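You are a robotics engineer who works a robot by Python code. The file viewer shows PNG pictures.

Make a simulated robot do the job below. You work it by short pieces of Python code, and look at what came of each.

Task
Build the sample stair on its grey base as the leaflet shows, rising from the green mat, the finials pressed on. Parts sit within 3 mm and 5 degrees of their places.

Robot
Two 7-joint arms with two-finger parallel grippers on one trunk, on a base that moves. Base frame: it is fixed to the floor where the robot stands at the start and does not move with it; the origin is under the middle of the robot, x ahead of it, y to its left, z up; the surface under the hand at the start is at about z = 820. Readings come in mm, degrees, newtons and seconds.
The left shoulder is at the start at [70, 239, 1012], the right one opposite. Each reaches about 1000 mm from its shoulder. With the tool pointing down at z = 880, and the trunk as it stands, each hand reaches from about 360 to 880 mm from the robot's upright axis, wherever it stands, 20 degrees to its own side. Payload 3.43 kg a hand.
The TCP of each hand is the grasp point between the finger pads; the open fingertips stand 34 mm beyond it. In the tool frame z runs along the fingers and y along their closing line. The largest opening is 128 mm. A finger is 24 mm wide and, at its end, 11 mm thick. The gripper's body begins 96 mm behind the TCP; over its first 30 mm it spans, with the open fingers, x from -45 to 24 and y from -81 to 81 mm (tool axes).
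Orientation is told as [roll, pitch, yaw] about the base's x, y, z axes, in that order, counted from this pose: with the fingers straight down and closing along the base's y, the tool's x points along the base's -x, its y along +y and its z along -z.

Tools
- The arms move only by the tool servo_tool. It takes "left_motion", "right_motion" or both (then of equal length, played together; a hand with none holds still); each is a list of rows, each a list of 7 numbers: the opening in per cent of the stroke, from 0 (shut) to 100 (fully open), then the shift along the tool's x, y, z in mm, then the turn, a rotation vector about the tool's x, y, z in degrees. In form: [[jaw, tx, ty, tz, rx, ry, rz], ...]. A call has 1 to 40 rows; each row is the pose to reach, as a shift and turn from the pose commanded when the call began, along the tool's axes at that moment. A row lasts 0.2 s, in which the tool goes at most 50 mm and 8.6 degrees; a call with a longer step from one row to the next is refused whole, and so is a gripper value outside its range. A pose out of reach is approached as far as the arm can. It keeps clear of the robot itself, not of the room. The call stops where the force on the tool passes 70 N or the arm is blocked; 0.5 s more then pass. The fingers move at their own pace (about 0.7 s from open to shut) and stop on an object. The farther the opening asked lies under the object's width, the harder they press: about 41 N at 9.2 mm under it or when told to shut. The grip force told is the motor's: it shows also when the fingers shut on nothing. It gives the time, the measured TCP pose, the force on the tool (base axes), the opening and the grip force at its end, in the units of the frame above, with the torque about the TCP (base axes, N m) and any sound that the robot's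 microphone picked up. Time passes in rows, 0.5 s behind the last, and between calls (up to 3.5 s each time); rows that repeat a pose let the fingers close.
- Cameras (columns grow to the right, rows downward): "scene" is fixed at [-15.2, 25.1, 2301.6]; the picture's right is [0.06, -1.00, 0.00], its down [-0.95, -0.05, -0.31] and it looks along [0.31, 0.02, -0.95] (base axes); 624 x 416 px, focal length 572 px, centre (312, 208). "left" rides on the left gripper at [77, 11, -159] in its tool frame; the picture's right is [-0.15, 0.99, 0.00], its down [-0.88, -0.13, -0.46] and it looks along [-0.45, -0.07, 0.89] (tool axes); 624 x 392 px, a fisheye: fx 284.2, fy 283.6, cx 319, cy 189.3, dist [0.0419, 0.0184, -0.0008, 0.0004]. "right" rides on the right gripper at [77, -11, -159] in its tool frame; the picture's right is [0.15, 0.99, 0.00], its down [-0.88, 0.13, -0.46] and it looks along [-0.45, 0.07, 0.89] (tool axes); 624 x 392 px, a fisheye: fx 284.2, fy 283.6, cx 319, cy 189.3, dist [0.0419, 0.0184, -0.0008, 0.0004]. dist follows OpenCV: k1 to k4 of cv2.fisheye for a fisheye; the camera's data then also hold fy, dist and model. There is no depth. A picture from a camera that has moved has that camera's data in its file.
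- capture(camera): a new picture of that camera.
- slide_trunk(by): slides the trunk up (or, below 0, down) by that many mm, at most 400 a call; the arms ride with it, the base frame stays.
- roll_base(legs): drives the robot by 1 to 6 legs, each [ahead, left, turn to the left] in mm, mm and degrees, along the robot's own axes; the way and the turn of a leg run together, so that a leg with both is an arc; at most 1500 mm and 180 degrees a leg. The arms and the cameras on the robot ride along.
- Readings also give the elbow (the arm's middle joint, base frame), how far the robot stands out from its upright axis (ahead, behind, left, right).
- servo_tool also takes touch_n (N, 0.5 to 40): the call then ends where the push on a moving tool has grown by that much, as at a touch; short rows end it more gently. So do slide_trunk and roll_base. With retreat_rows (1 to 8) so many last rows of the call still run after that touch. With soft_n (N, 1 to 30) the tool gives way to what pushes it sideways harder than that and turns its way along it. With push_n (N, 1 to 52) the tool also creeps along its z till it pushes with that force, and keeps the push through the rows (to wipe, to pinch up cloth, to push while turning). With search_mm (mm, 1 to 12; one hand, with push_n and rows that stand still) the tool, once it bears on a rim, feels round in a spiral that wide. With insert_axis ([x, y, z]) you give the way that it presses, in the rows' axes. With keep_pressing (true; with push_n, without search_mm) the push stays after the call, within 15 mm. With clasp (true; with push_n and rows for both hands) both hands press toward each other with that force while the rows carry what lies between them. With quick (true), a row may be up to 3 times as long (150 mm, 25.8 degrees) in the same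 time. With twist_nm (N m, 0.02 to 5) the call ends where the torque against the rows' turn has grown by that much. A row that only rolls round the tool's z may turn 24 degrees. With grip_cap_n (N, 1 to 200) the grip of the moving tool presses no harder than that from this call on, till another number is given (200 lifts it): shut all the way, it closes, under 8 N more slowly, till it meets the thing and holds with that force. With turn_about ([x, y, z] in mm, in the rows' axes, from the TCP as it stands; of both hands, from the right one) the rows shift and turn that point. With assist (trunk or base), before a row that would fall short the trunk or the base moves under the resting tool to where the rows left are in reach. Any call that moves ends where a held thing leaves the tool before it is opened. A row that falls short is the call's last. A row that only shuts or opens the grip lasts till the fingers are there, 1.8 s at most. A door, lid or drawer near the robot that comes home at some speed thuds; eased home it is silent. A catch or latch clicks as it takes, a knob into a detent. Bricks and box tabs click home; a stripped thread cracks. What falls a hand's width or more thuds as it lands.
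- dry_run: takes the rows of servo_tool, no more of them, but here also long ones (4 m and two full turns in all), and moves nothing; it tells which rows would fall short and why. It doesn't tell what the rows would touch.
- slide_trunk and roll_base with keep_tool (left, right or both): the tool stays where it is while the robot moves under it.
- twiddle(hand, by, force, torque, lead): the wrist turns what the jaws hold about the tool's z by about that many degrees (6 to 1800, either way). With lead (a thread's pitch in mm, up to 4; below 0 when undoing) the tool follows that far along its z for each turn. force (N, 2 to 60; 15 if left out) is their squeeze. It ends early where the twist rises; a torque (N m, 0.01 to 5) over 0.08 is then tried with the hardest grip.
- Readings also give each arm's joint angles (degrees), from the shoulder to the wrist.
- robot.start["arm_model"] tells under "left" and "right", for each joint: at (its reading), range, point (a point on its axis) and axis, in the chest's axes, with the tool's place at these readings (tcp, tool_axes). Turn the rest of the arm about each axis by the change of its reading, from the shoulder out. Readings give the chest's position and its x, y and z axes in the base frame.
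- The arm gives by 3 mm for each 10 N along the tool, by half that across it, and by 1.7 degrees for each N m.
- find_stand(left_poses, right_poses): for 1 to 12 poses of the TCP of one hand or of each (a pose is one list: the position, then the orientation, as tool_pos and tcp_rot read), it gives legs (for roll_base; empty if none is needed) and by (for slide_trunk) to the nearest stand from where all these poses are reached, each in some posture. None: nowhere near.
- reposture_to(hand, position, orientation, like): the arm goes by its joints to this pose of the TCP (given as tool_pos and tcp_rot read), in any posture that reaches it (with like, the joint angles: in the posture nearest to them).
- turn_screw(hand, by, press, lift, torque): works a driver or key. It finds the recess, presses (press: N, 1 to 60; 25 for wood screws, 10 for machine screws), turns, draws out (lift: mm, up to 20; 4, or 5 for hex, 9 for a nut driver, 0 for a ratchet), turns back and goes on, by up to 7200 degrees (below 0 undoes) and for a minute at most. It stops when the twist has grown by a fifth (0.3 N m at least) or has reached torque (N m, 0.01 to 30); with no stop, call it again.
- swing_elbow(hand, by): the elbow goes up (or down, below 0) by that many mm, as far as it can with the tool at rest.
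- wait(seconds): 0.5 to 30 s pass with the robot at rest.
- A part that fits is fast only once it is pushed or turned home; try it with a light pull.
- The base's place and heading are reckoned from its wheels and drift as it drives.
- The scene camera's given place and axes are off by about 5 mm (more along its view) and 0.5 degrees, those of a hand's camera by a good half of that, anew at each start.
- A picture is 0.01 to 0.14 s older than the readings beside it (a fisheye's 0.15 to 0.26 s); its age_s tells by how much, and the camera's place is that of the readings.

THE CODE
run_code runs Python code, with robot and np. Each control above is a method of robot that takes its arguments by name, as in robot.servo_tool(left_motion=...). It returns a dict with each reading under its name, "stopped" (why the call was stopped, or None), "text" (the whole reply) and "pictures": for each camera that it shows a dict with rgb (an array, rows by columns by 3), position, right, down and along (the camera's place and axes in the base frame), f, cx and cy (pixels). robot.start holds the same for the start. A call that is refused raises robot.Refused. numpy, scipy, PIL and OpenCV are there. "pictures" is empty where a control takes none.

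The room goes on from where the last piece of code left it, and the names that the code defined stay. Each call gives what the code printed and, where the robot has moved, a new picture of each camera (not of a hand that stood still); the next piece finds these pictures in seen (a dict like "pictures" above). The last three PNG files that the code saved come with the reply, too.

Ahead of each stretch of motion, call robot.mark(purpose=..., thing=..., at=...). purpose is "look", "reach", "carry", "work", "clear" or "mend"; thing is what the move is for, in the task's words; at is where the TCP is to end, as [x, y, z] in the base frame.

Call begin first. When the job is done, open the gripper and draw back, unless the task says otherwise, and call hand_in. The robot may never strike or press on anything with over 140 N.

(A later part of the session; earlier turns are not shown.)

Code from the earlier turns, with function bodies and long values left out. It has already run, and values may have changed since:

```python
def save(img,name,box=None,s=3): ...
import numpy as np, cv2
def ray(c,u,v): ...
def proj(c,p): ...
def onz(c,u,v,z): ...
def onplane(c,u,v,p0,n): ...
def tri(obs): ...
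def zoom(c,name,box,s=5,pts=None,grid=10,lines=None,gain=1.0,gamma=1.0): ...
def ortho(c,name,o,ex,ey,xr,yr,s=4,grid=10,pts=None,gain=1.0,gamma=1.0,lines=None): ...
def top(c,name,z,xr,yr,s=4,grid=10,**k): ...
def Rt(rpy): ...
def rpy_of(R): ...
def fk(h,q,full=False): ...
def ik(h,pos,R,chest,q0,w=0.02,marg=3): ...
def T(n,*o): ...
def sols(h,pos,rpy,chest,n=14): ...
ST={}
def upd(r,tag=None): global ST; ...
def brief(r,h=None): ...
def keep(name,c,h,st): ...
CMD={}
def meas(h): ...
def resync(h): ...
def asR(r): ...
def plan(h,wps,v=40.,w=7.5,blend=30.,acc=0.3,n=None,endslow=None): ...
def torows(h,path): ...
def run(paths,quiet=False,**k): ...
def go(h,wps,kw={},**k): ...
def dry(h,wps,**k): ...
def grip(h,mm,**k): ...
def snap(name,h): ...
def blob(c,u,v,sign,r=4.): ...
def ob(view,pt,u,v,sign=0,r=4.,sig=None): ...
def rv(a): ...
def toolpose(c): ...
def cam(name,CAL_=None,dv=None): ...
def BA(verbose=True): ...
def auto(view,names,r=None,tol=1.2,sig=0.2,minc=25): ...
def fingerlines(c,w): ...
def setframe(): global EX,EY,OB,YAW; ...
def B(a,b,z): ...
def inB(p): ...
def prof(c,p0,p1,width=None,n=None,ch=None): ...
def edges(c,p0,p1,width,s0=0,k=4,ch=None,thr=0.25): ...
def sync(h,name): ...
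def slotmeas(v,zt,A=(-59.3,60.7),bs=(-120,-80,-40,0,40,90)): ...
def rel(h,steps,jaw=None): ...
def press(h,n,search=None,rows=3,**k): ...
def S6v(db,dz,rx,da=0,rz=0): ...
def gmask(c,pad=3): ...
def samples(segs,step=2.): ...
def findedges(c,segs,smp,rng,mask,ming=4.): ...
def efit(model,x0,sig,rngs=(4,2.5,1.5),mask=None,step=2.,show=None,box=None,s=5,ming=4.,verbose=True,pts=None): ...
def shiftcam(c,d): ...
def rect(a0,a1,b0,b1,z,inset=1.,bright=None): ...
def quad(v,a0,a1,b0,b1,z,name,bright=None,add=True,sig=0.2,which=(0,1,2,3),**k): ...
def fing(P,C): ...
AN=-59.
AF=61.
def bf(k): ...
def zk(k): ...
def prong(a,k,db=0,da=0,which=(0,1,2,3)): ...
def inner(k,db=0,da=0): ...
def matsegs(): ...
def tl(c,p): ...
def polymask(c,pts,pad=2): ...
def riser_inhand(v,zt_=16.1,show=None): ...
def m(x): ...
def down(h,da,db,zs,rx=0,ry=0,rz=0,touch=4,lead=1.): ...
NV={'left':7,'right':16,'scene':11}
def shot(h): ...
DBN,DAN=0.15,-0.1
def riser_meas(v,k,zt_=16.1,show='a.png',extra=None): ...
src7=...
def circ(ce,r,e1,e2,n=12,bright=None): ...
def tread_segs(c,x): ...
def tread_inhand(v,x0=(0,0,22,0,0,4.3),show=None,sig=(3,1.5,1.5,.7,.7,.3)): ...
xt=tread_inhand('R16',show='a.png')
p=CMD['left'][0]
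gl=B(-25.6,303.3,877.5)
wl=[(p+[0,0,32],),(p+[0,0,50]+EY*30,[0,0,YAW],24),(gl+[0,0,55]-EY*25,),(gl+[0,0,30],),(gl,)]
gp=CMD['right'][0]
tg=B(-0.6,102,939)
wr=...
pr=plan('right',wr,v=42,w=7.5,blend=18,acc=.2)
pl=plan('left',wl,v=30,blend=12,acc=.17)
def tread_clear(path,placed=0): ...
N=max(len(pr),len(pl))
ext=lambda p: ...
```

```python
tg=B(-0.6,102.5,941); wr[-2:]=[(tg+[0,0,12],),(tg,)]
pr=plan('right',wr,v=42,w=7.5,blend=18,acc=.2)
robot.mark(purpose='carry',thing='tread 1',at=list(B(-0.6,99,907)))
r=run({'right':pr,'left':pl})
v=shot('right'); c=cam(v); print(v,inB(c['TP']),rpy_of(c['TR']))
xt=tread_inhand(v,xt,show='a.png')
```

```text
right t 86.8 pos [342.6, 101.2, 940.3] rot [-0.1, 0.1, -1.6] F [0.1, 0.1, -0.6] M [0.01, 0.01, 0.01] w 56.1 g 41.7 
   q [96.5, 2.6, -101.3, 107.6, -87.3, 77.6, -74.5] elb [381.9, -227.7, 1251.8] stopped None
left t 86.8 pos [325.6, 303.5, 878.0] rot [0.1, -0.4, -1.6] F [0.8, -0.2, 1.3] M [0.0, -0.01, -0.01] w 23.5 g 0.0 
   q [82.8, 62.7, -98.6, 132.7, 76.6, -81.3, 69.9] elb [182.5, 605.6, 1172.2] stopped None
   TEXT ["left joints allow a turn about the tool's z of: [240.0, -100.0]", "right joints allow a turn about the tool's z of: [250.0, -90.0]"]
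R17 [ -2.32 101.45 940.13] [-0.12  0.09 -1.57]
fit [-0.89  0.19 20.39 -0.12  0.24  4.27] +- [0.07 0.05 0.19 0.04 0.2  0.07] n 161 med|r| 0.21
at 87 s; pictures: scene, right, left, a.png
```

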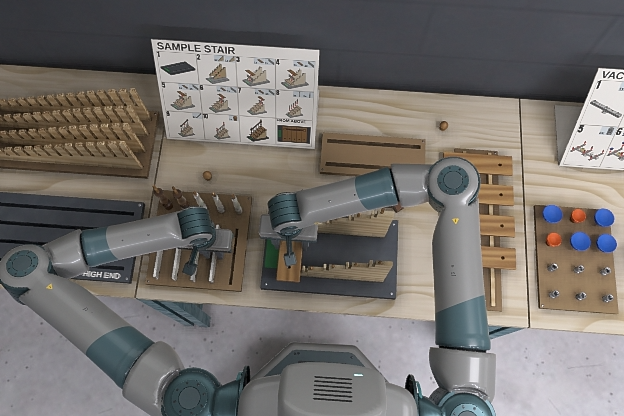

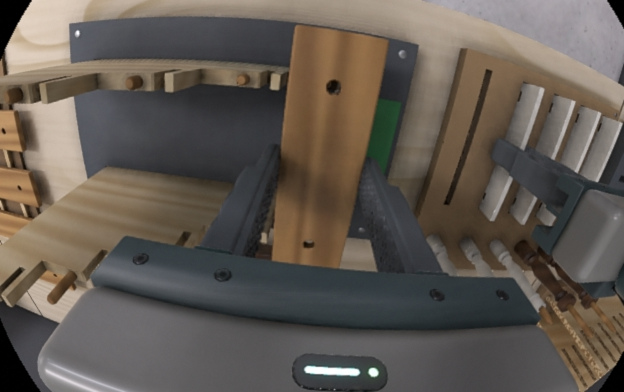

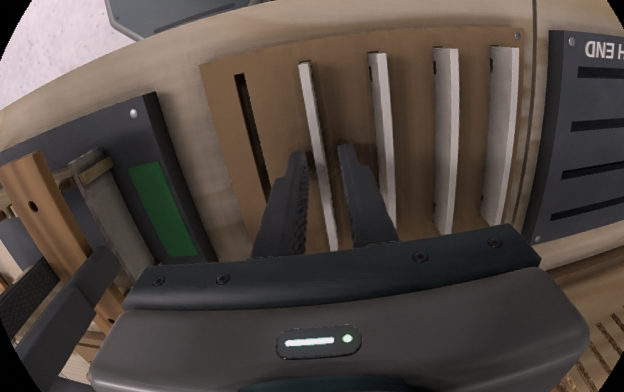

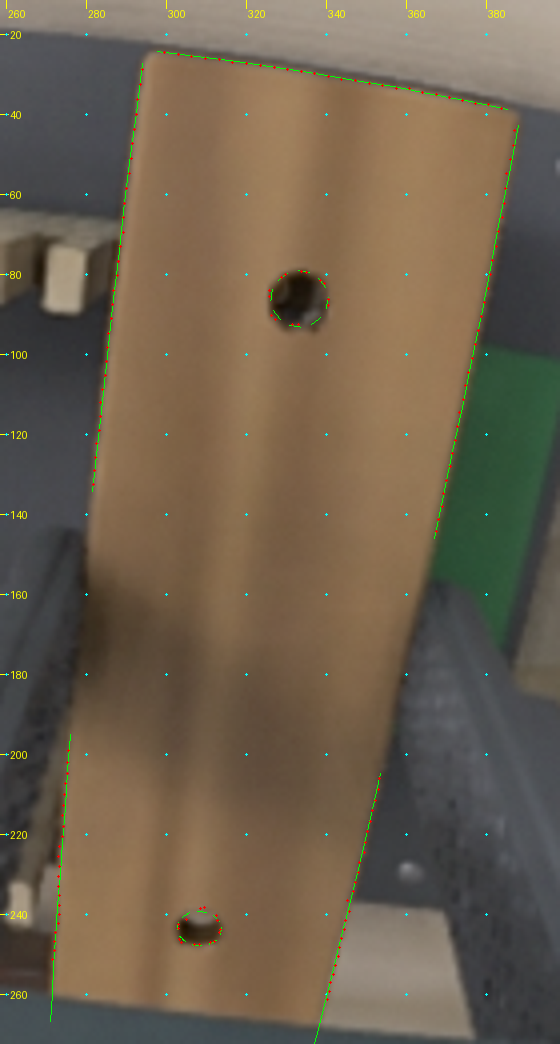

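```python
def basesegs(z=839.3):
    return [(B(-104,-170,z),B(-104,172,z),-EX),(B(-102,176.3,z),B(60,176.3,z),EY),(B(-102,-173.8,z),B(-70,-173.8,z),-EY)]
def tread_meas(v,k,xt,show='a.png'):
    c0=cam(v); P_=tread_segs(c0,xt)[1]
    mk=gmask(c0)|polymask(c0,[P_(X,Y,Z) for X in (-94,-50,0,50,94) for Y in (-28,28) for Z in (0,7)],2)
    def m(x):
        c=shiftcam(c0,x[:6]); S=basesegs()[:1+(k==0)]
        for j in range(k+1,min(k+4,5)):
            S+=prong(AN,j,DBN,DAN,which=(0,1,3))+inner(j,DBN,DAN)
        for j in range(max(0,k-3),k):   # treads already placed: near end and nosing
            z=zk(j)+7; b0=bf(j)-23+DBN
            S+=[(B(-93,b0-20,z),B(-93,b0+26,z)),(B(-90,b0+28,z),B(30,b0+28,z))]+circ(B(-59,b0,z),4.3,EX,EY,6)[:0]
        return c,S
    x,sd=efit(m,np.zeros(6),[1,1,1.5,.12,.12,.12],mask=mk,show=show,rngs=(3,2,1.5))
    c=shiftcam(c0,x[:6]); P_=tread_segs(c,xt)[1]; q=[inB(P_(60,0,7)),inB(P_(-60,0,7))]
    b0=bf(k)-23+DBN
    mv=np.array([1-(q[0][0]+q[1][0])/2,b0-(q[0][1]+q[1][1])/2,np.degrees((q[0][1]-q[1][1])/120),(q[0][2]+q[1][2])/2-zk(k)])
    print('holes',q,'\n  move a,b,yaw, above',mv)
    return c,mv
c,mv=tread_meas(v,0,xt)
```

```text
fit [-0.4   1.72 -0.69 -0.07 -0.18 -0.01] +- [0.2  0.23 0.1  0.06 0.06 0.04] n 104 med|r| 0.11
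holes [array([-61.33, 103.09, 912.44]), array([ 58.67, 103.06, 912.11])] 
  move a,b,yaw, above [ 2.33 -4.22  0.02 34.28]
at 87 s; pictures: a.png
```

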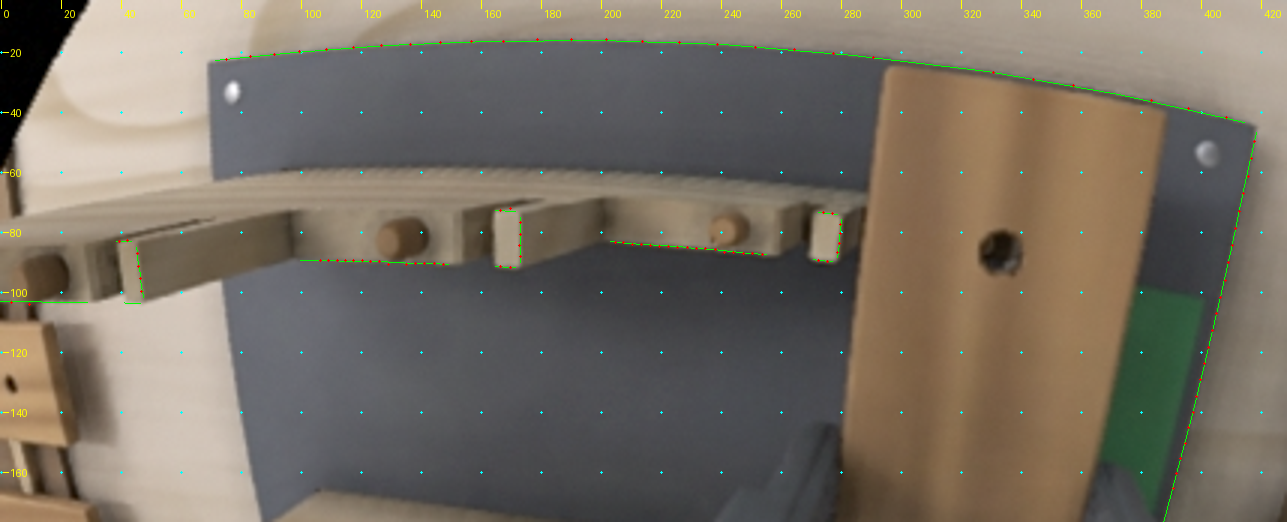

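```python
def tread_down(mv):
    H=mv[3]; h0=H-28
    steps=[S6v(mv[1]*.7,-1,0,mv[0]*.7,mv[2]),S6v(mv[1],-min(2.5,h0-2),0,mv[0],mv[2])]
    zs=[h0-1,h0+1.5,h0+4,h0+7.5,h0+11.5,h0+15.5,h0+19,h0+21.5,h0+24,h0+26,h0+28,h0+30,h0+32,h0+34]
    steps+=[S6v(mv[1],-z,0,mv[0],mv[2]) for z in zs]
    z0=ST['right_tool_pos'][2]
    r=run({'right':rel('right',steps)},touch_n=5,quiet=True); h='right'
    print('t',r['t'],inB(r[h+'_tool_pos']),r[h+'_tcp_rot'],'F',r[h+'_force'],'M',r[h+'_ft_torque'],(r['stopped'] or '')[:30],'sank',z0-r[h+'_tool_pos'][2],'of',H)
    return r
r=tread_down(mv)
v=shot('right'); xt=tread_inhand(v,xt); c,mv=tread_meas(v,0,xt)
```

```text
t 90.1 [  0.85  98.36 907.8 ] [-0.1, 0.0, -1.6] F [-0.3, -0.2, -0.3] M [0.02, -0.01, 0.04] stopped in row 14 (right hand) sank 32.5 of 34.2789944201985
fit [-0.94  0.2  19.79 -0.1   0.36  4.59] +- [0.05 0.04 0.18 0.04 0.18 0.05] n 162 med|r| 0.18
fit [-1.04  0.44 -1.1  -0.06 -0.4  -0.01] +- [0.21 0.27 0.15 0.08 0.07 0.05] n 94 med|r| 0.14
holes [array([-59.01,  99.12, 880.83]), array([ 60.99,  99.13, 880.86])] 
  move a,b,yaw, above [ 0.01 -0.28 -0.    2.85]
at 90 s; pictures: scene, right, a.png
```

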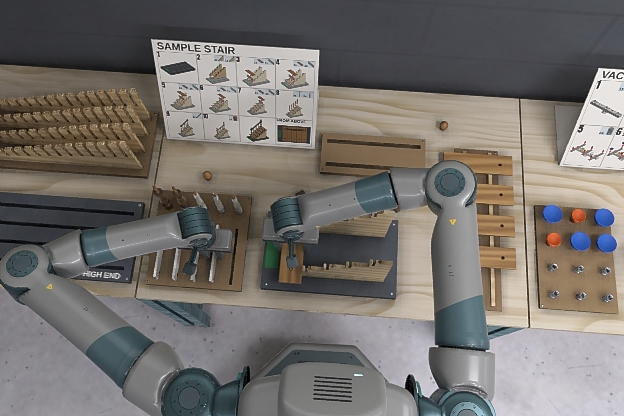

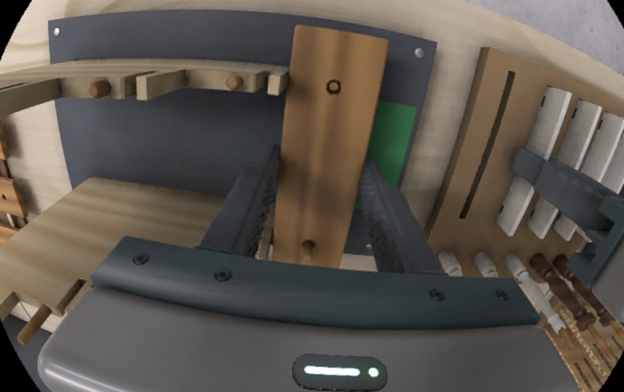

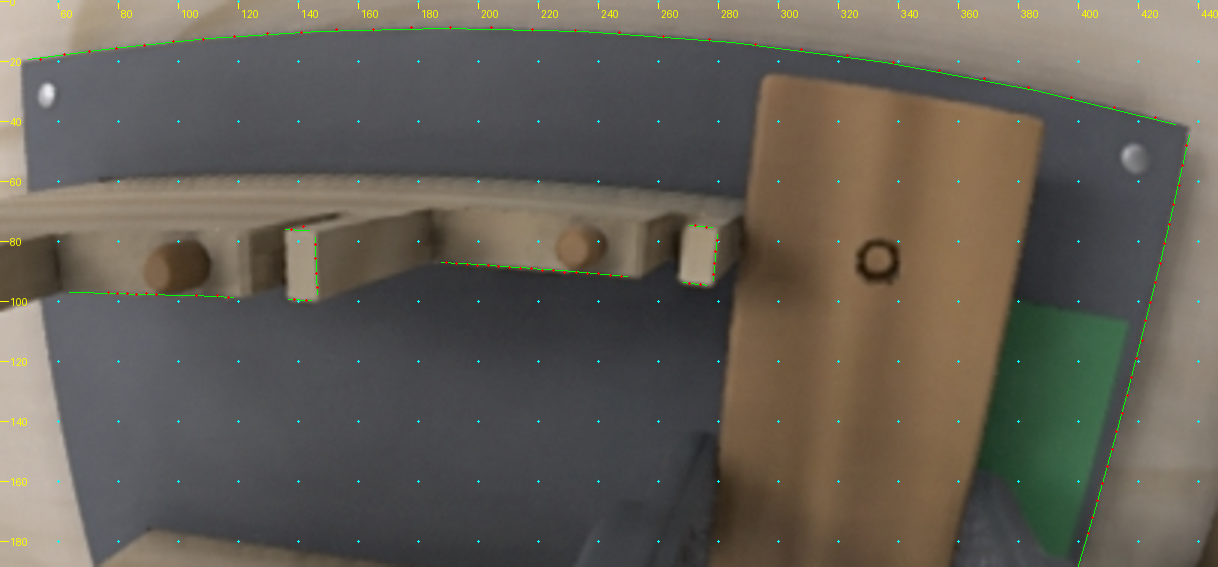

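```python
TRA=[-64.3,23.7,111.6,199.3,287.1]
def phaseE(k,dry=True):
    """right leaves tread k for tread k+1; left carries riser k+1 (0-based)"""
    global pr,pl
    p=CMD['right'][0]; gr=B(TRA[k+1],-388.0,863)
    wr=[(p+[0,0,45],)]+([(B(0,-70,1095),[0,0,YAW])] if k<3 else [])+[(B(0,-165,1105),[0,0,YAW-10],70),(gr+EY*50+[0,0,150],[0,0,YAW-80]),(gr+[0,0,45],[0,0,YAW-90]),(gr+[0,0,15],),(gr,)]
    pr=plan('right',wr,v=42,blend=16,acc=.2)
    gp=CMD['left'][0]; tg=B(RA,bf(k+1)-9.6,zk(k+1)+16.2+42)
    wl=[(gp+[0,0,30],),(gp+[0,0,70]-EY*25,[0,0,YAW]),(B(RA,bf(0)+45,975),),(tg+[0,0,16]+EY*25,),(tg+[0,0,6],),(tg,)]
    pl=plan('left',wl,v=34,blend=12,acc=.17,n=len(pr)-4)
    N=max(len(pr),len(pl)); ext=lambda p:p+[p[-1]]*(N-len(p))
    print(len(pr),len(pl),'gap',min(inB(a[1])[1]-inB(b[1])[1] for a,b in zip(ext(pl),ext(pr))))
    t=robot.dry_run(right_motion=torows('right',ext(pr)),left_motion=torows('left',ext(pl)))['text']; print(t)
    return t=='every row is in reach'
robot.mark(purpose='clear',thing='tread 1',at=list(B(0,99,955)))
r=run({'right':[(70/1.28,)+CMD['right']],'left':[(0,)+CMD['left']]})
v=shot('left'); xr=riser_inhand(v); sync('left',v); print(inB(CMD['left'][0]))
RA=1-0.4+(xr[0]-75)
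zoom(cam(v),'a.png',(0,90,200,330),5,gamma=.7)
if phaseE(0):
    robot.mark(purpose='carry',thing='riser 2',at=list(B(RA,60.5,932)))
    r=run({'right':pr,'left':pl})
    c,q=riser_meas(shot('left'),1,show='b.png')
```

```text
right t 90.7 pos [346.1, 97.1, 907.9] rot [-0.1, 0.1, -1.6] F [0.0, 0.3, -1.1] M [-0.01, -0.05, -0.03] w 70.0 g 0.2 
   q [93.8, 2.7, -103.6, 107.1, -90.5, 76.2, -74.6] elb [386.5, -227.7, 1226.1] stopped None
left t 90.7 pos [325.6, 303.5, 878.0] rot [0.0, -0.3, -1.4] F [-0.4, -0.1, 0.8] M [-0.01, 0.0, 0.03] w 4.8 g 41.3 
   q [82.7, 62.7, -98.6, 132.7, 76.7, -81.2, 69.9] elb [182.5, 605.6, 1172.2] stopped None
   TEXT ["left joints allow a turn about the tool's z of: [240.0, -100.0]", "right joints allow a turn about the tool's z of: [240.0, -90.0]"]
fit [74.89  0.63 -0.06  3.02] +- [0.12 0.2  0.22 0.06] n 54 med|r| 0.13
[-24.92 303.65 878.17]
26 22 gap 205.29061561970877
every row is in reach
right t 97.3 pos [357.6, -389.9, 862.1] rot [-0.1, 0.0, -91.2] F [0.0, 0.6, 0.7] M [-0.01, -0.02, 0.01] w 70.0 g 0.1 
   q [92.0, 69.0, -111.3, 121.8, -100.1, 73.2, -34.7] elb [142.0, -630.7, 1204.3] stopped None
left t 97.3 pos [343.6, 59.1, 971.7] rot [0.0, -0.3, -1.6] F [-0.7, -0.2, 0.4] M [0.02, 0.01, 0.01] w 4.8 g 41.2 
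   q [92.1, 25.9, -92.5, 125.1, 90.2, -87.7, 97.7] elb [361.6, 398.8, 1226.5] stopped None
   TEXT ["left joints allow a turn about the tool's z of: [260.0, -70.0]", "right joints allow a turn about the tool's z of: [200.0, -130.0]"]
fit [75.04  0.64  0.11  3.04] +- [0.12 0.2  0.23 0.06] n 54 med|r| 0.15
fit [-0.7   1.21  0.31 -0.36  0.07 -0.1 ] +- [0.41 0.46 0.2  0.11 0.1  0.08] n 144 med|r| 0.28
bottom near [-61.08  60.48 919.02] far [ 58.92  59.77 919.49]
  move a 1.98  b near 0.22 far 0.83; above step 3.0
at 97 s; pictures: scene, right, left, a.png, b.png
```

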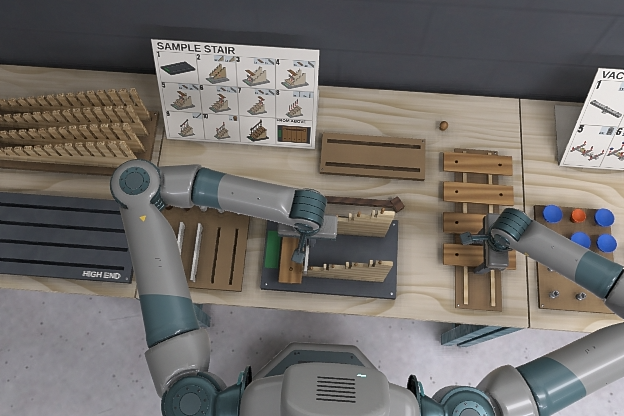

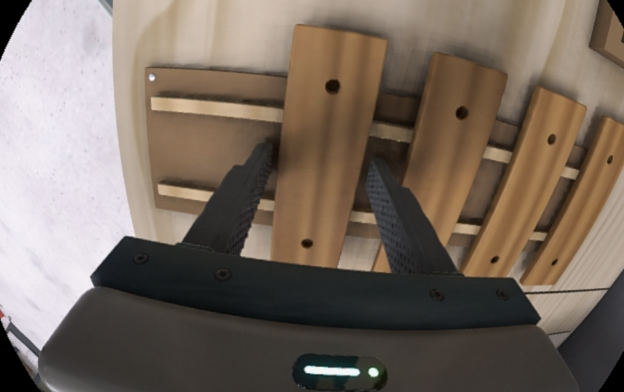

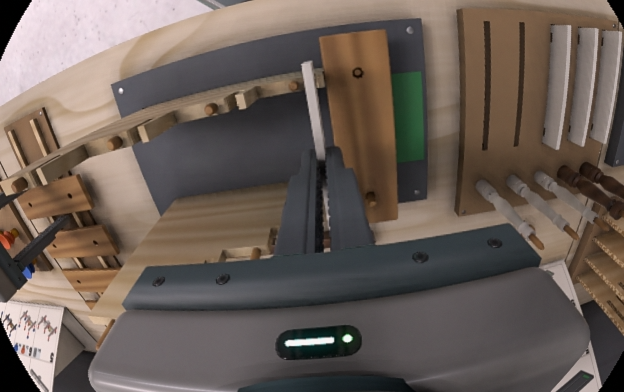

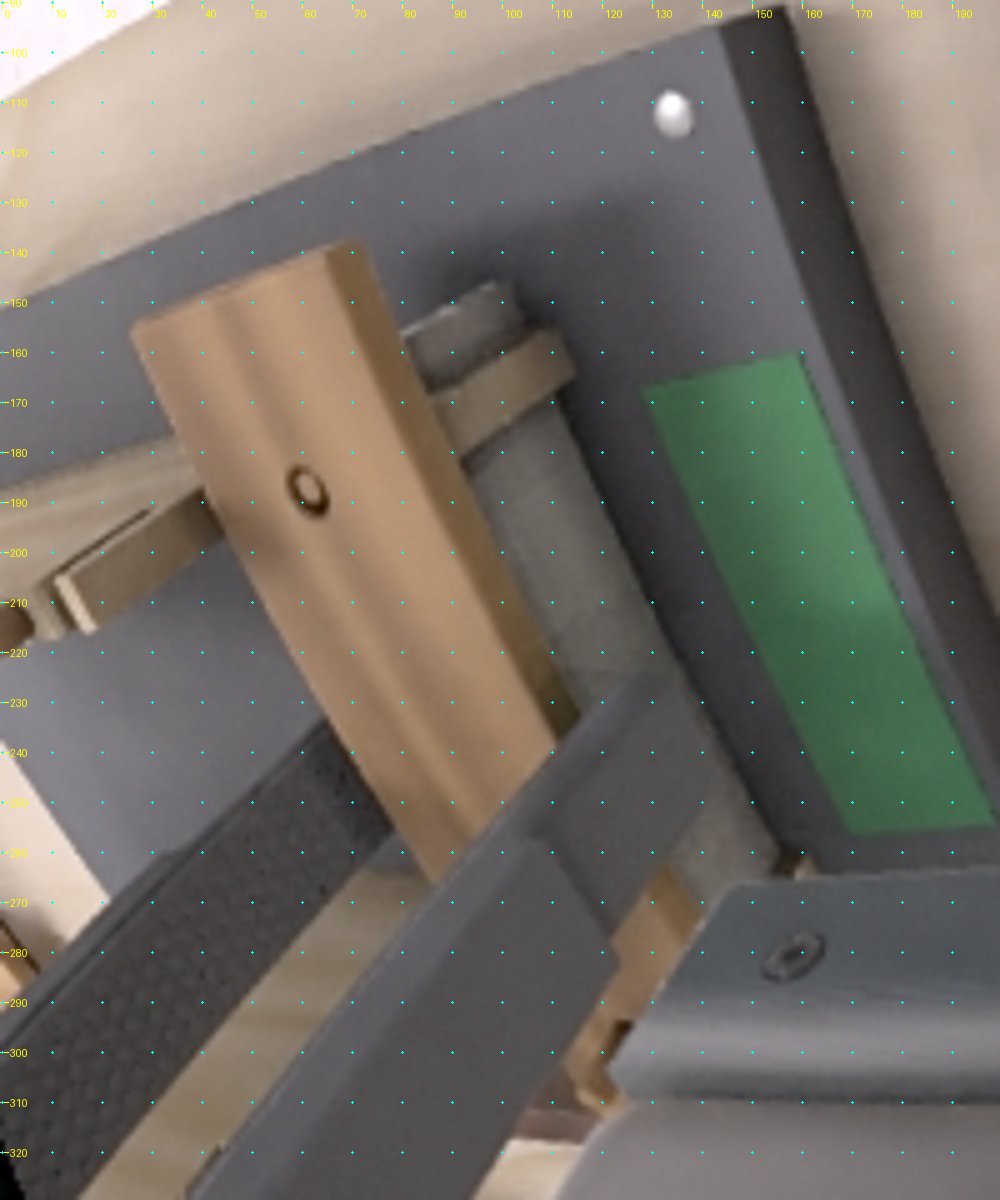

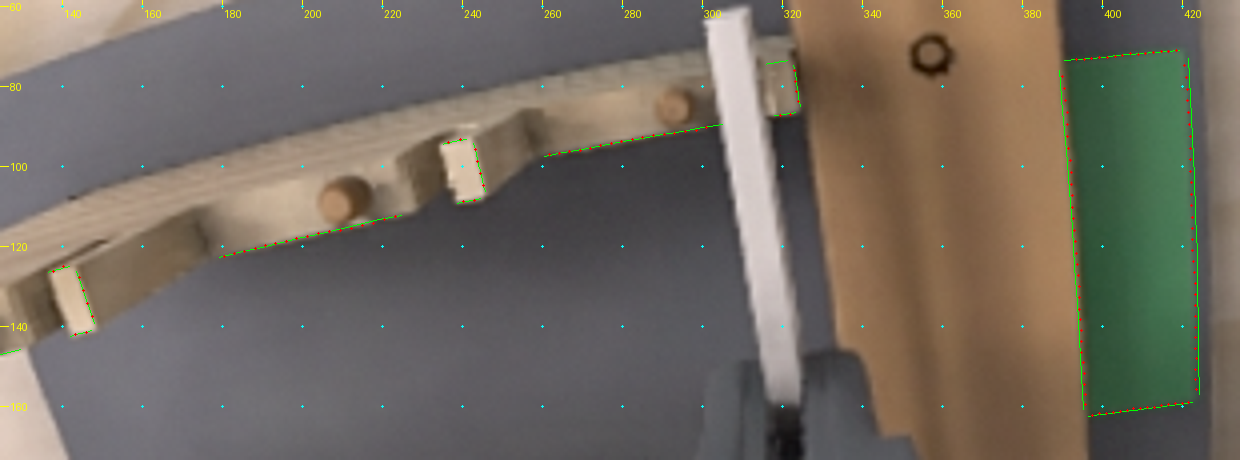

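```python
def riser_meas(v,k,zt_=16.1,show='a.png'):
    xr=riser_inhand(v,zt_); c0=cam(v)
    mk=gmask(c0)|polymask(c0,[tl(c0,[X,xr[1]+s*3,z]) for X in (xr[0],-74) for s in (-1,1) for z in (zt_,zt_+35)],1)
    for j in range(k):
        b0=bf(j)-23; mk|=polymask(c0,[B(a,b0+s*28,zk(j)+z) for a in (-93,-50,0,50,95) for s in (-1,1) for z in (0,8)],2)
    def m(x):
        c=shiftcam(c0,x[:6]); S=matsegs()+basesegs()
        for j in range(k,min(k+3,5)):
            S+=prong(AN,j,DBN,DAN+x[6],which=(0,1,3) if j>k else (1,3))+inner(j,DBN,DAN+x[6])
        return c,S
    x,sd=efit(m,np.zeros(7),[1,1,1.5,.15,.15,.12,.7],mask=mk,show=show,rngs=(3,2,1.5))
    c=shiftcam(c0,x[:6]); q=[inB(tl(c,[X,xr[1]+xr[2]*X/57.3,zt_+35])) for X in (xr[0]-15,xr[0]-135)]
    print('bottom near',q[0],'far',q[1]); 
    mv=np.array([AN+DAN+x[6]-q[0][0],bf(k)+DBN-9.1-q[0][1],bf(k)+DBN-9.1-q[1][1],q[0][2]-zk(k)])
    print('  move a, b near, b far, above step',mv)
    return c,mv
for v,k in [('L7',0),('L8',0),('L9',0),('L%d'%NV['left'],1)]:
    print(v); c,mv=riser_meas(v,k)
```

```text
L7
fit [76.4   0.66  0.11  3.05] +- [0.12 0.2  0.22 0.06] n 55 med|r| 0.15
fit [ 0.2   0.4   1.95 -0.1  -0.04  0.04  0.16] +- [0.39 0.17 0.17 0.04 0.08 0.04 0.15] n 219 med|r| 0.14
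bottom near [-60.61 112.55 886.68] far [ 59.39 112.38 887.11]
  move a, b near, b far, above step [1.67 0.2  0.37 8.68]
L8
fit [76.29  0.84 -0.07  3.05] +- [0.11 0.2  0.21 0.06] n 55 med|r| 0.13
fit [ 0.08 -0.48  0.75 -0.02  0.05  0.05  0.14] +- [0.32 0.14 0.13 0.04 0.07 0.04 0.14] n 210 med|r| 0.14
bottom near [-58.68 112.78 853.4 ] far [ 61.32 113.11 853.24]
  move a, b near, b far, above step [ -0.28  -0.03  -0.36 -24.6 ]
L9
fit [76.4   0.8  -0.07  3.  ] +- [0.11 0.19 0.22 0.06] n 55 med|r| 0.17
fit [-0.4  -0.23  0.85 -0.07  0.06 -0.01  0.03] +- [0.3  0.13 0.14 0.03 0.07 0.04 0.13] n 204 med|r| 0.13
bottom near [-59.99 112.7  843.1 ] far [ 60.01 113.   842.87]
  move a, b near, b far, above step [  0.92   0.05  -0.25 -34.9 ]
L11
fit [75.04  0.64  0.11  3.04] +- [0.12 0.2  0.23 0.06] n 54 med|r| 0.15
fit [-0.52 -0.18  0.21  0.    0.05  0.03  0.34] +- [0.42 0.19 0.14 0.04 0.08 0.04 0.19] n 185 med|r| 0.09
bottom near [-60.81  60.47 920.86] far [ 59.19  60.04 921.37]
  move a, b near, b far, above step [2.05 0.28 0.71 4.86]
at 97 s; pictures: a.png
```

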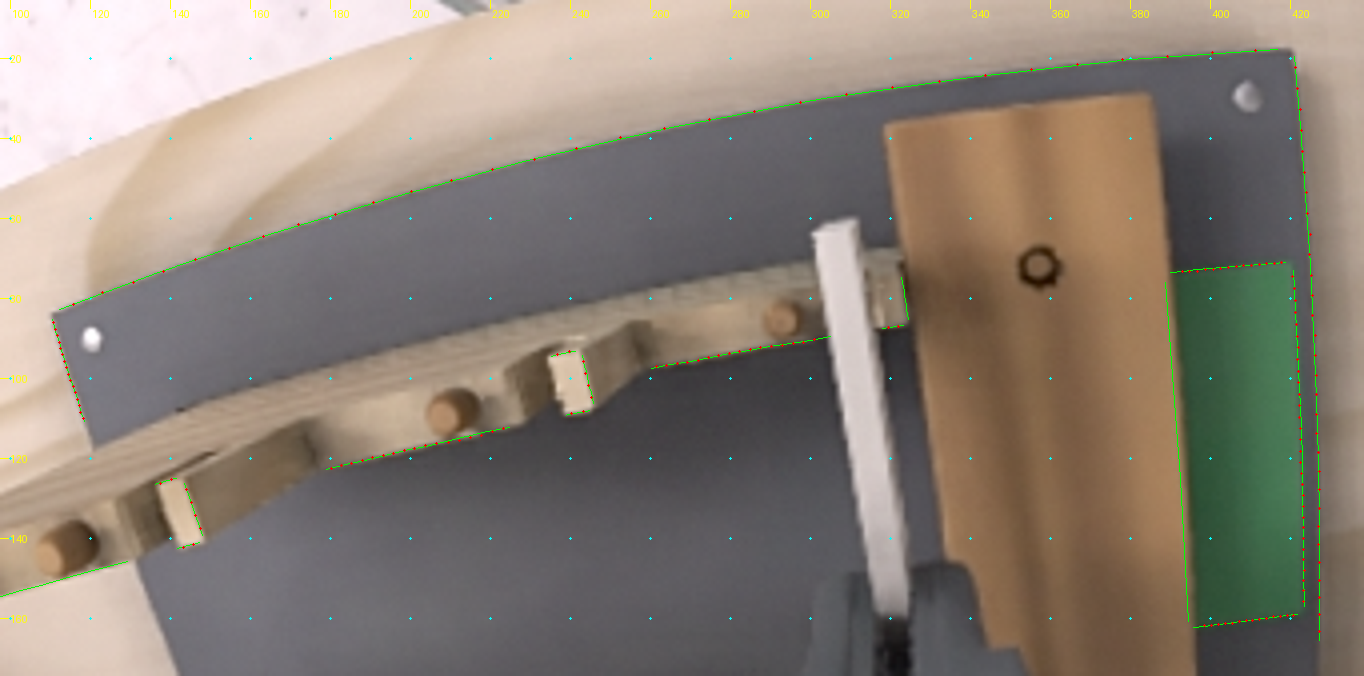

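```python
def riser_down(mv,abias=-0.55):
    H=mv[3]; db=(mv[1]+mv[2]+0.2)/2; rz=np.degrees((mv[2]+0.2-mv[1])/120)*.8
    zs=[H-2,H,H+2,H+4.5,H+8,H+12.5,H+17,H+21,H+23.5,H+25.5,H+27.5,H+30,H+32.5,H+34.5,H+36.5,H+38.5,H+40.5]
    z0=ST['left_tool_pos'][2]
    r=down('left',mv[0]+abias,db,zs,rz=rz,lead=min(1,H-2.5)); print('sank',z0-r['left_tool_pos'][2],'of',H+35); return r
r=riser_down(mv)
c,mv=riser_meas(shot('left'),1)
```

```text
left t 101.5 [  0.9   60.54 931.  ] [0.1, -0.2, -1.4] F [-0.7, 0.2, -1.4] M [-0.01, -0.01, 0.02] w 4.8 stopped in row 18 (left hand): the force on the tool changed []
sank 40.700000000000045 of 39.86035708132067
fit [74.96  0.72 -0.05  2.96] +- [0.12 0.19 0.22 0.06] n 54 med|r| 0.13
fit [-0.53 -0.69  0.93 -0.05 -0.21 -0.02  0.35] +- [0.42 0.15 0.12 0.03 0.09 0.04 0.2 ] n 185 med|r| 0.14
bottom near [-58.84  60.79 880.84] far [ 61.15  60.91 881.76]
  move a, b near, b far, above step [  0.1   -0.04  -0.16 -35.16]
at 102 s; pictures: scene, left, a.png
```

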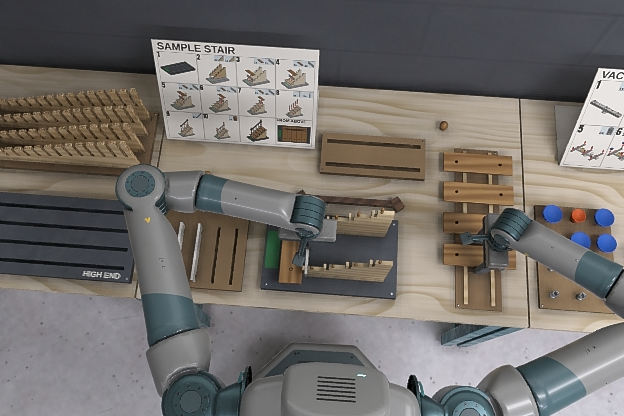

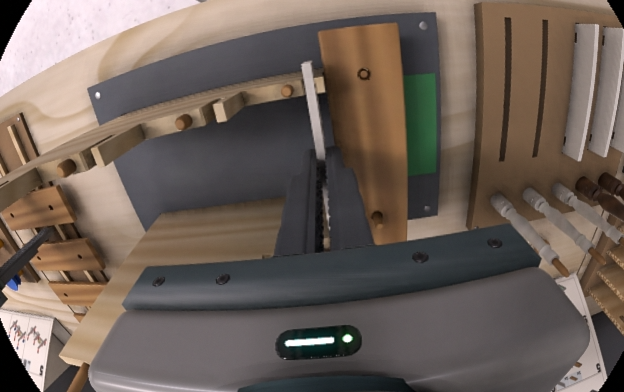

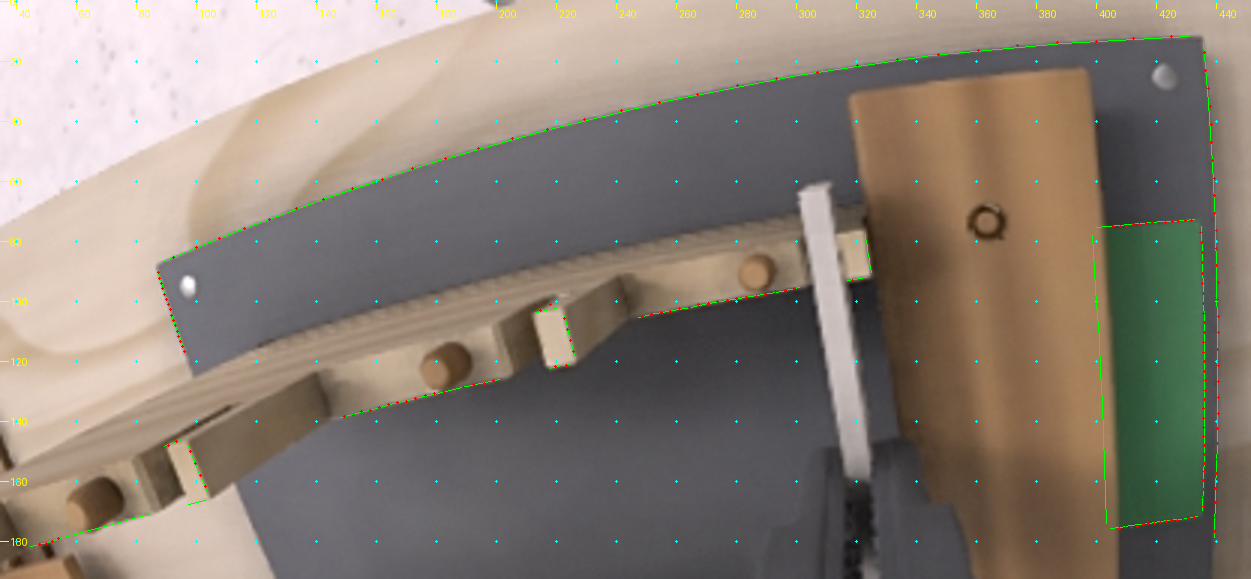

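```python
def phaseC(k,wl=None):
    """left leaves riser k; right carries tread k (0-based)"""
    global pr,pl,xt
    robot.mark(purpose='clear',thing='riser %d'%(k+1),at=list(CMD['left'][0]+[0,30,50]))
    r=run({'left':[(22/1.28,)+CMD['left']],'right':[(0,)+CMD['right']]},quiet=True); print('tread grip',r['right_gripper_width'],r['right_force'])
    v=shot('right'); xt=tread_inhand(v,(-1,0,20.5,0,0,4.4)); sync('right',v); gp=CMD['right'][0]; print(inB(gp))
    p=CMD['left'][0]; gl=B(-24.6,255.4+48*(k+1),877.5)
    if wl is None: wl=[(p+[0,0,32],),(p+[0,0,48]+EY*30,[0,0,YAW],24),(gl+[0,0,65]-EY*25,),(gl+[0,0,30],),(gl,)]
    a0=1+xt[0]+1.; tg=B(a0,bf(k)-23+3.5,zk(k)+29.5+33.5)
    wr=[(gp+[0,0,40],),(B(0.45*inB(gp)[0],-290,1100),[0,0,YAW-50]),(B(a0,-150,1125),[0,0,YAW-3])]
    if k<4: wr+=[(B(a0,-80,1120),[0,0,YAW]),(tg+[0,0,44]+EY*5,)]
    else: wr+=[(tg+[0,0,28],[0,0,YAW])]
    wr+=[(tg+[0,0,12],),(tg,)]
    pr=plan('right',wr,v=42,w=7.5,blend=18,acc=.2); pl=plan('left',wl,v=36,blend=12,acc=.2)
    N=max(len(pr),len(pl)); ext=lambda p:p+[p[-1]]*(N-len(p))
    tc=tread_clear(pr); gap=min(inB(a[1])[1]-inB(b[1])[1] for a,b in zip(ext(pl),ext(pr)))
    t=robot.dry_run(right_motion=torows('right',ext(pr)),left_motion=torows('left',ext(pl)))['text']; print(len(pr),len(pl),tc,'gap',gap,t)
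    if t!='every row is in reach' or min(tc)<3 or min(tc[:-3])<12 or gap<195: print('NOT RUN'); return None
    robot.mark(purpose='carry',thing='tread %d'%(k+1),at=list(B(1,bf(k)-23,zk(k)+29.5)))
    r=run({'right':pr,'left':pl})
    v=shot('right'); xt=tread_inhand(v,xt); c,mv=tread_meas(v,k,xt); mv[3]=inB(c['TP'])[2]-zk(k)-(inB(gp)[2]-833.3); print('above',mv[3])
    return mv
mv=phaseC(1)
```

```text
tread grip 56.3 [-0.1, -0.5, 1.4]
fit [-1.42  0.15 21.05  0.21  0.18  4.52] +- [0.07 0.05 0.2  0.05 0.19 0.06] n 161 med|r| 0.34
[  24.46 -387.5   862.22]
23 14 [99, 99, 99, 99, 99, 85, 76, 64, 57, 55, 56, 58, 42, 36, 29, 27, 28, 28, 27, 22, 6, 5] gap 299.13570428274386 every row is in reach
right t 108.3 pos [343.1, 48.6, 978.5] rot [0.0, -0.2, -1.4] F [0.1, -0.1, -0.5] M [0.0, -0.02, 0.01] w 56.3 g 41.1 
   q [99.6, 10.0, -99.3, 114.2, -84.8, 79.3, -75.7] elb [381.1, -282.5, 1279.5] stopped None
left t 108.3 pos [327.4, 350.6, 877.6] rot [0.0, 0.1, -1.3] F [0.3, 0.7, 0.2] M [0.02, 0.01, -0.02] w 23.6 g 0.0 
   q [81.8, 69.0, -97.6, 130.2, 77.5, -80.4, 61.2] elb [139.0, 630.6, 1182.2] stopped None
   TEXT ["left joints allow a turn about the tool's z of: [230.0, -110.0]", "right joints allow a turn about the tool's z of: [250.0, -90.0]"]
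fit [-0.09  0.21 20.17  0.14 -0.11  4.29] +- [0.09 0.05 0.18 0.05 0.22 0.06] n 155 med|r| 0.21
fit [ 0.24  3.35 -0.78 -0.39 -0.1  -0.12] +- [0.19 0.28 0.09 0.07 0.05 0.05] n 106 med|r| 0.16
holes [array([-59.53,  51.54, 949.6 ]), array([ 60.47,  51.24, 950.37])] 
  move a,b,yaw, above [ 0.53 -4.54  0.14 33.98]
above 32.23987706146511
at 108 s; pictures: scene, right, left, a.png
```

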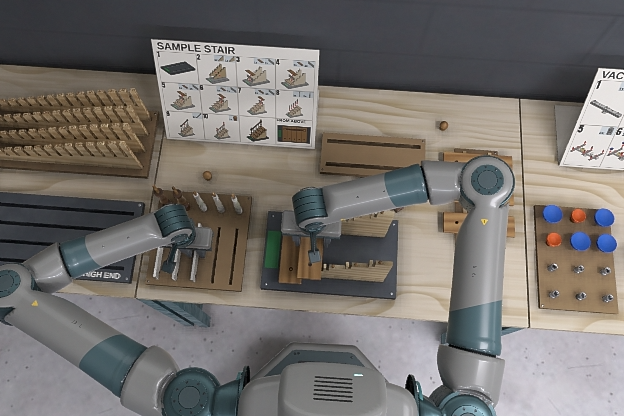

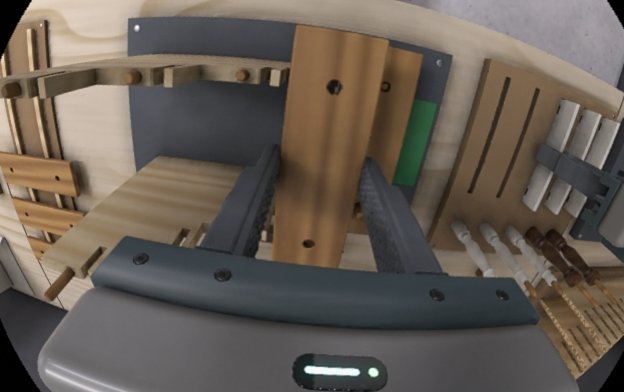

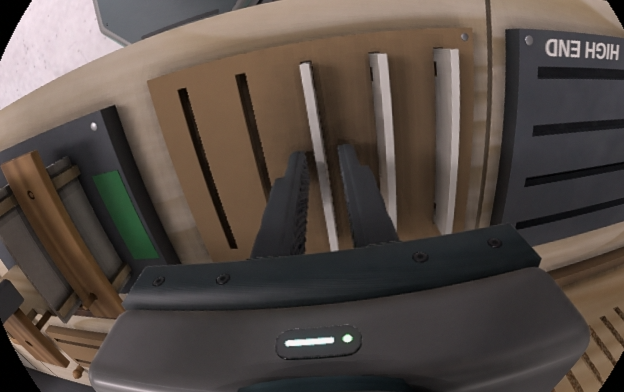

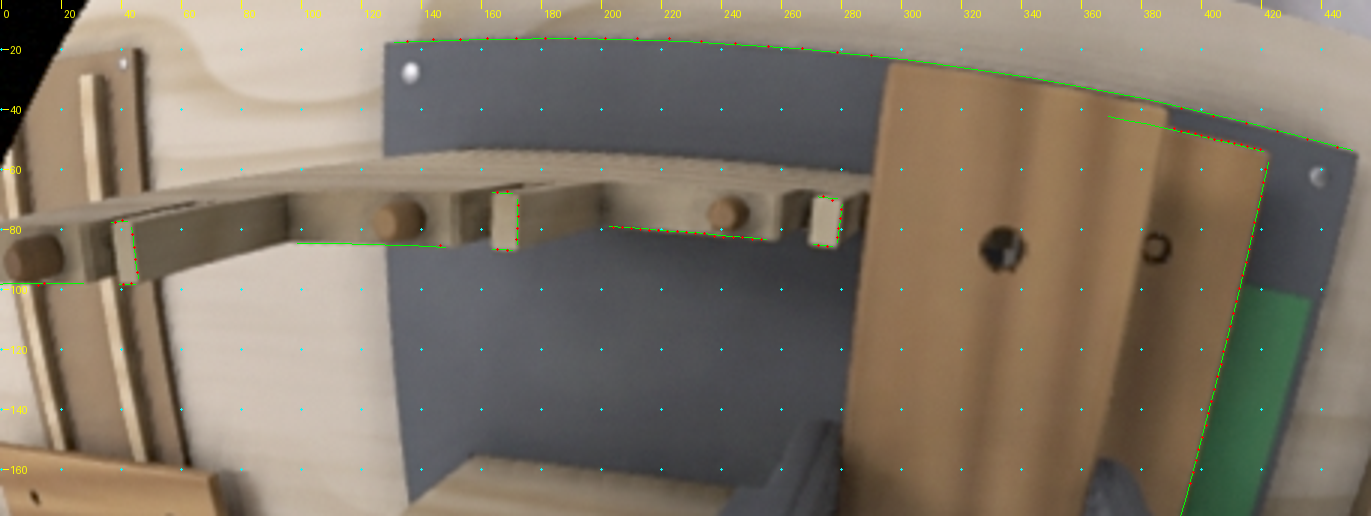

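```python
def tread_check(k):
    global xt
    v=shot('right'); xt=tread_inhand(v,xt); c,m_=tread_meas(v,k,xt,show=None); zoom(c,'a.png',(230,20,440,270),4,grid=0)
mv[1]=-4.3; r=tread_down(mv); tread_check(1)
```

```text
t 112.0 [  2.36  46.28 948.  ] [0.0, 0.0, -1.3] F [-1.0, -0.5, 0.3] M [0.0, 0.06, 0.02] stopped in row 16 (right hand) sank 30.5 of 32.23987706146511
fit [-0.82  0.31 20.22  0.16  0.22  4.7 ] +- [0.07 0.06 0.18 0.05 0.2  0.06] n 143 med|r| 0.24
fit [ 0.41 -0.41 -0.59 -0.09  0.1  -0.05] +- [0.54 0.45 0.59 0.15 0.12 0.06] n 80 med|r| 0.09
holes [array([-56.94,  45.05, 920.12]), array([ 63.06,  44.98, 919.44])] 
  move a,b,yaw, above [-2.06  1.83  0.04  3.78]
at 112 s; pictures: scene, right, a.png
```

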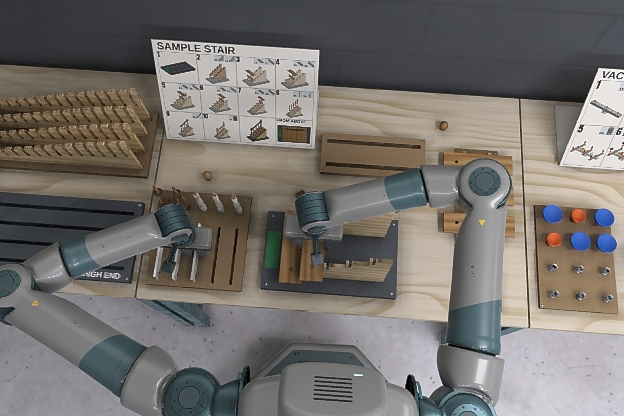

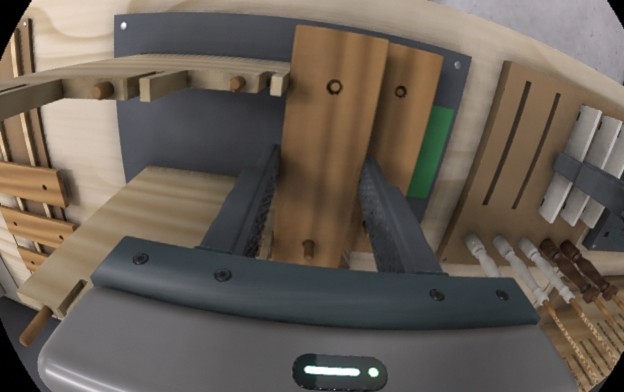

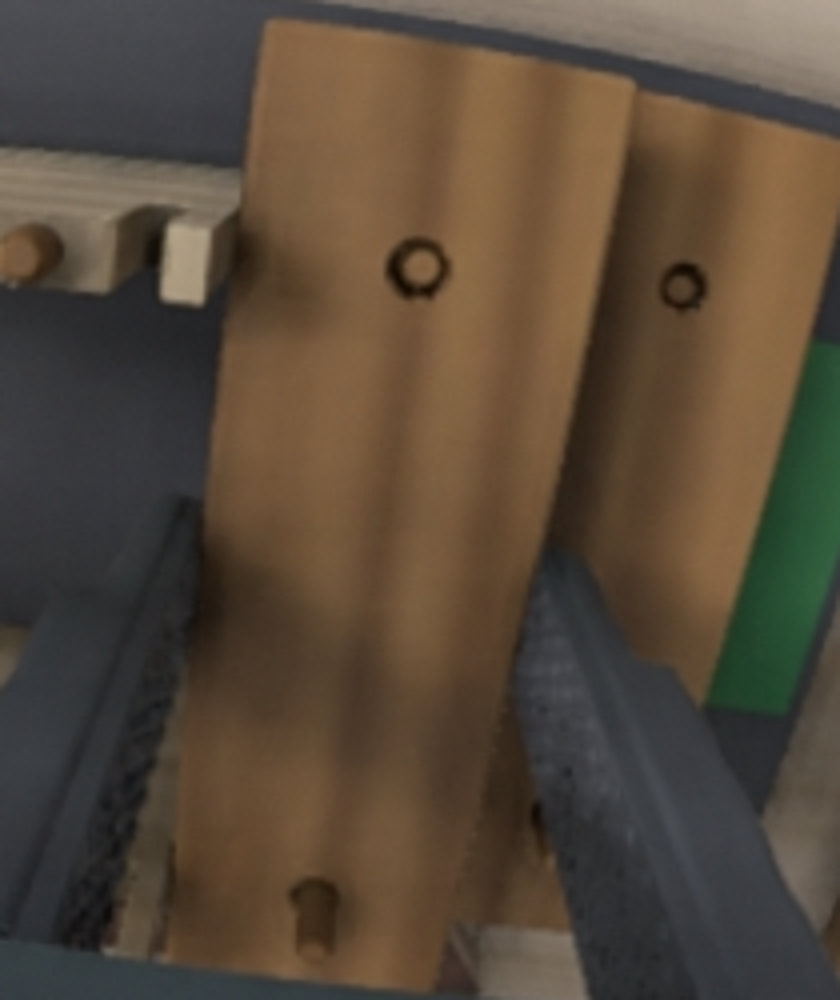

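```python
def stair_fit(v,k,xt=None,show='a.png',rngs=(6,4,2,1.5)):
    c0=cam(v); mk=gmask(c0)
    if xt is not None:
        P_=tread_segs(c0,xt)[1]; mk|=polymask(c0,[P_(X,Y,Z) for X in (-94,-50,0,50,94) for Y in (-28,28) for Z in (0,7)],2)
    for j in range(k):
        b0=bf(j)-23; mk|=polymask(c0,[B(a,b0+s*28,zk(j)+z) for a in (-93,-50,0,50,95) for s in (-1,1) for z in (0,8)],2)
    def m(x):
        c=shiftcam(c0,x[:6]); S=basesegs()+matsegs()
        for j in range(k+1,min(k+4,5)):
            da=DAN+x[6]+x[7]*(zk(j)-835)/57.3
            S+=prong(AN,j,DBN,da,which=(0,1,3))+inner(j,DBN,da)
        return c,S
    x,sd=efit(m,np.zeros(8),[1.5,1.5,1.5,.15,.15,.12,.3,1],mask=mk,show=show,rngs=rngs)
    return shiftcam(c0,x[:6]),x
for v,k in [('R18',0),('R%d'%(NV['right']-1),1),('R%d'%NV['right'],1)]:
    c,x=stair_fit(v,k,xt); print(v,inB(c['TP']),inB(cam(v)['TP']))
vl=shot('left'); zoom(cam(vl),'b.png',(0,130,170,340),6,gamma=.6)
```

```text
fit [ 0.4   0.34 -0.98 -0.03 -0.05 -0.01  0.28  0.22] +- [0.57 0.11 0.12 0.03 0.14 0.04 0.22 0.18] n 140 med|r| 0.10
R18 [  0.43  99.   907.29] [ -0.11  98.75 908.2 ]
fit [ 0.45  2.58 -0.33 -0.11 -0.01  0.02  0.06  0.06] +- [0.66 0.15 0.1  0.03 0.12 0.05 0.2  0.15] n 156 med|r| 0.09
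R20 [  0.19  51.53 977.53] [ -0.28  49.23 977.88]
fit [-0.24  0.8  -1.78 -0.07  0.03  0.01  0.14  1.19] +- [0.58 0.13 0.12 0.03 0.12 0.04 0.25 0.16] n 153 med|r| 0.08
R21 [  1.86  46.1  945.9 ] [  2.17  45.47 947.74]
at 112 s; pictures: a.png, b.png
```

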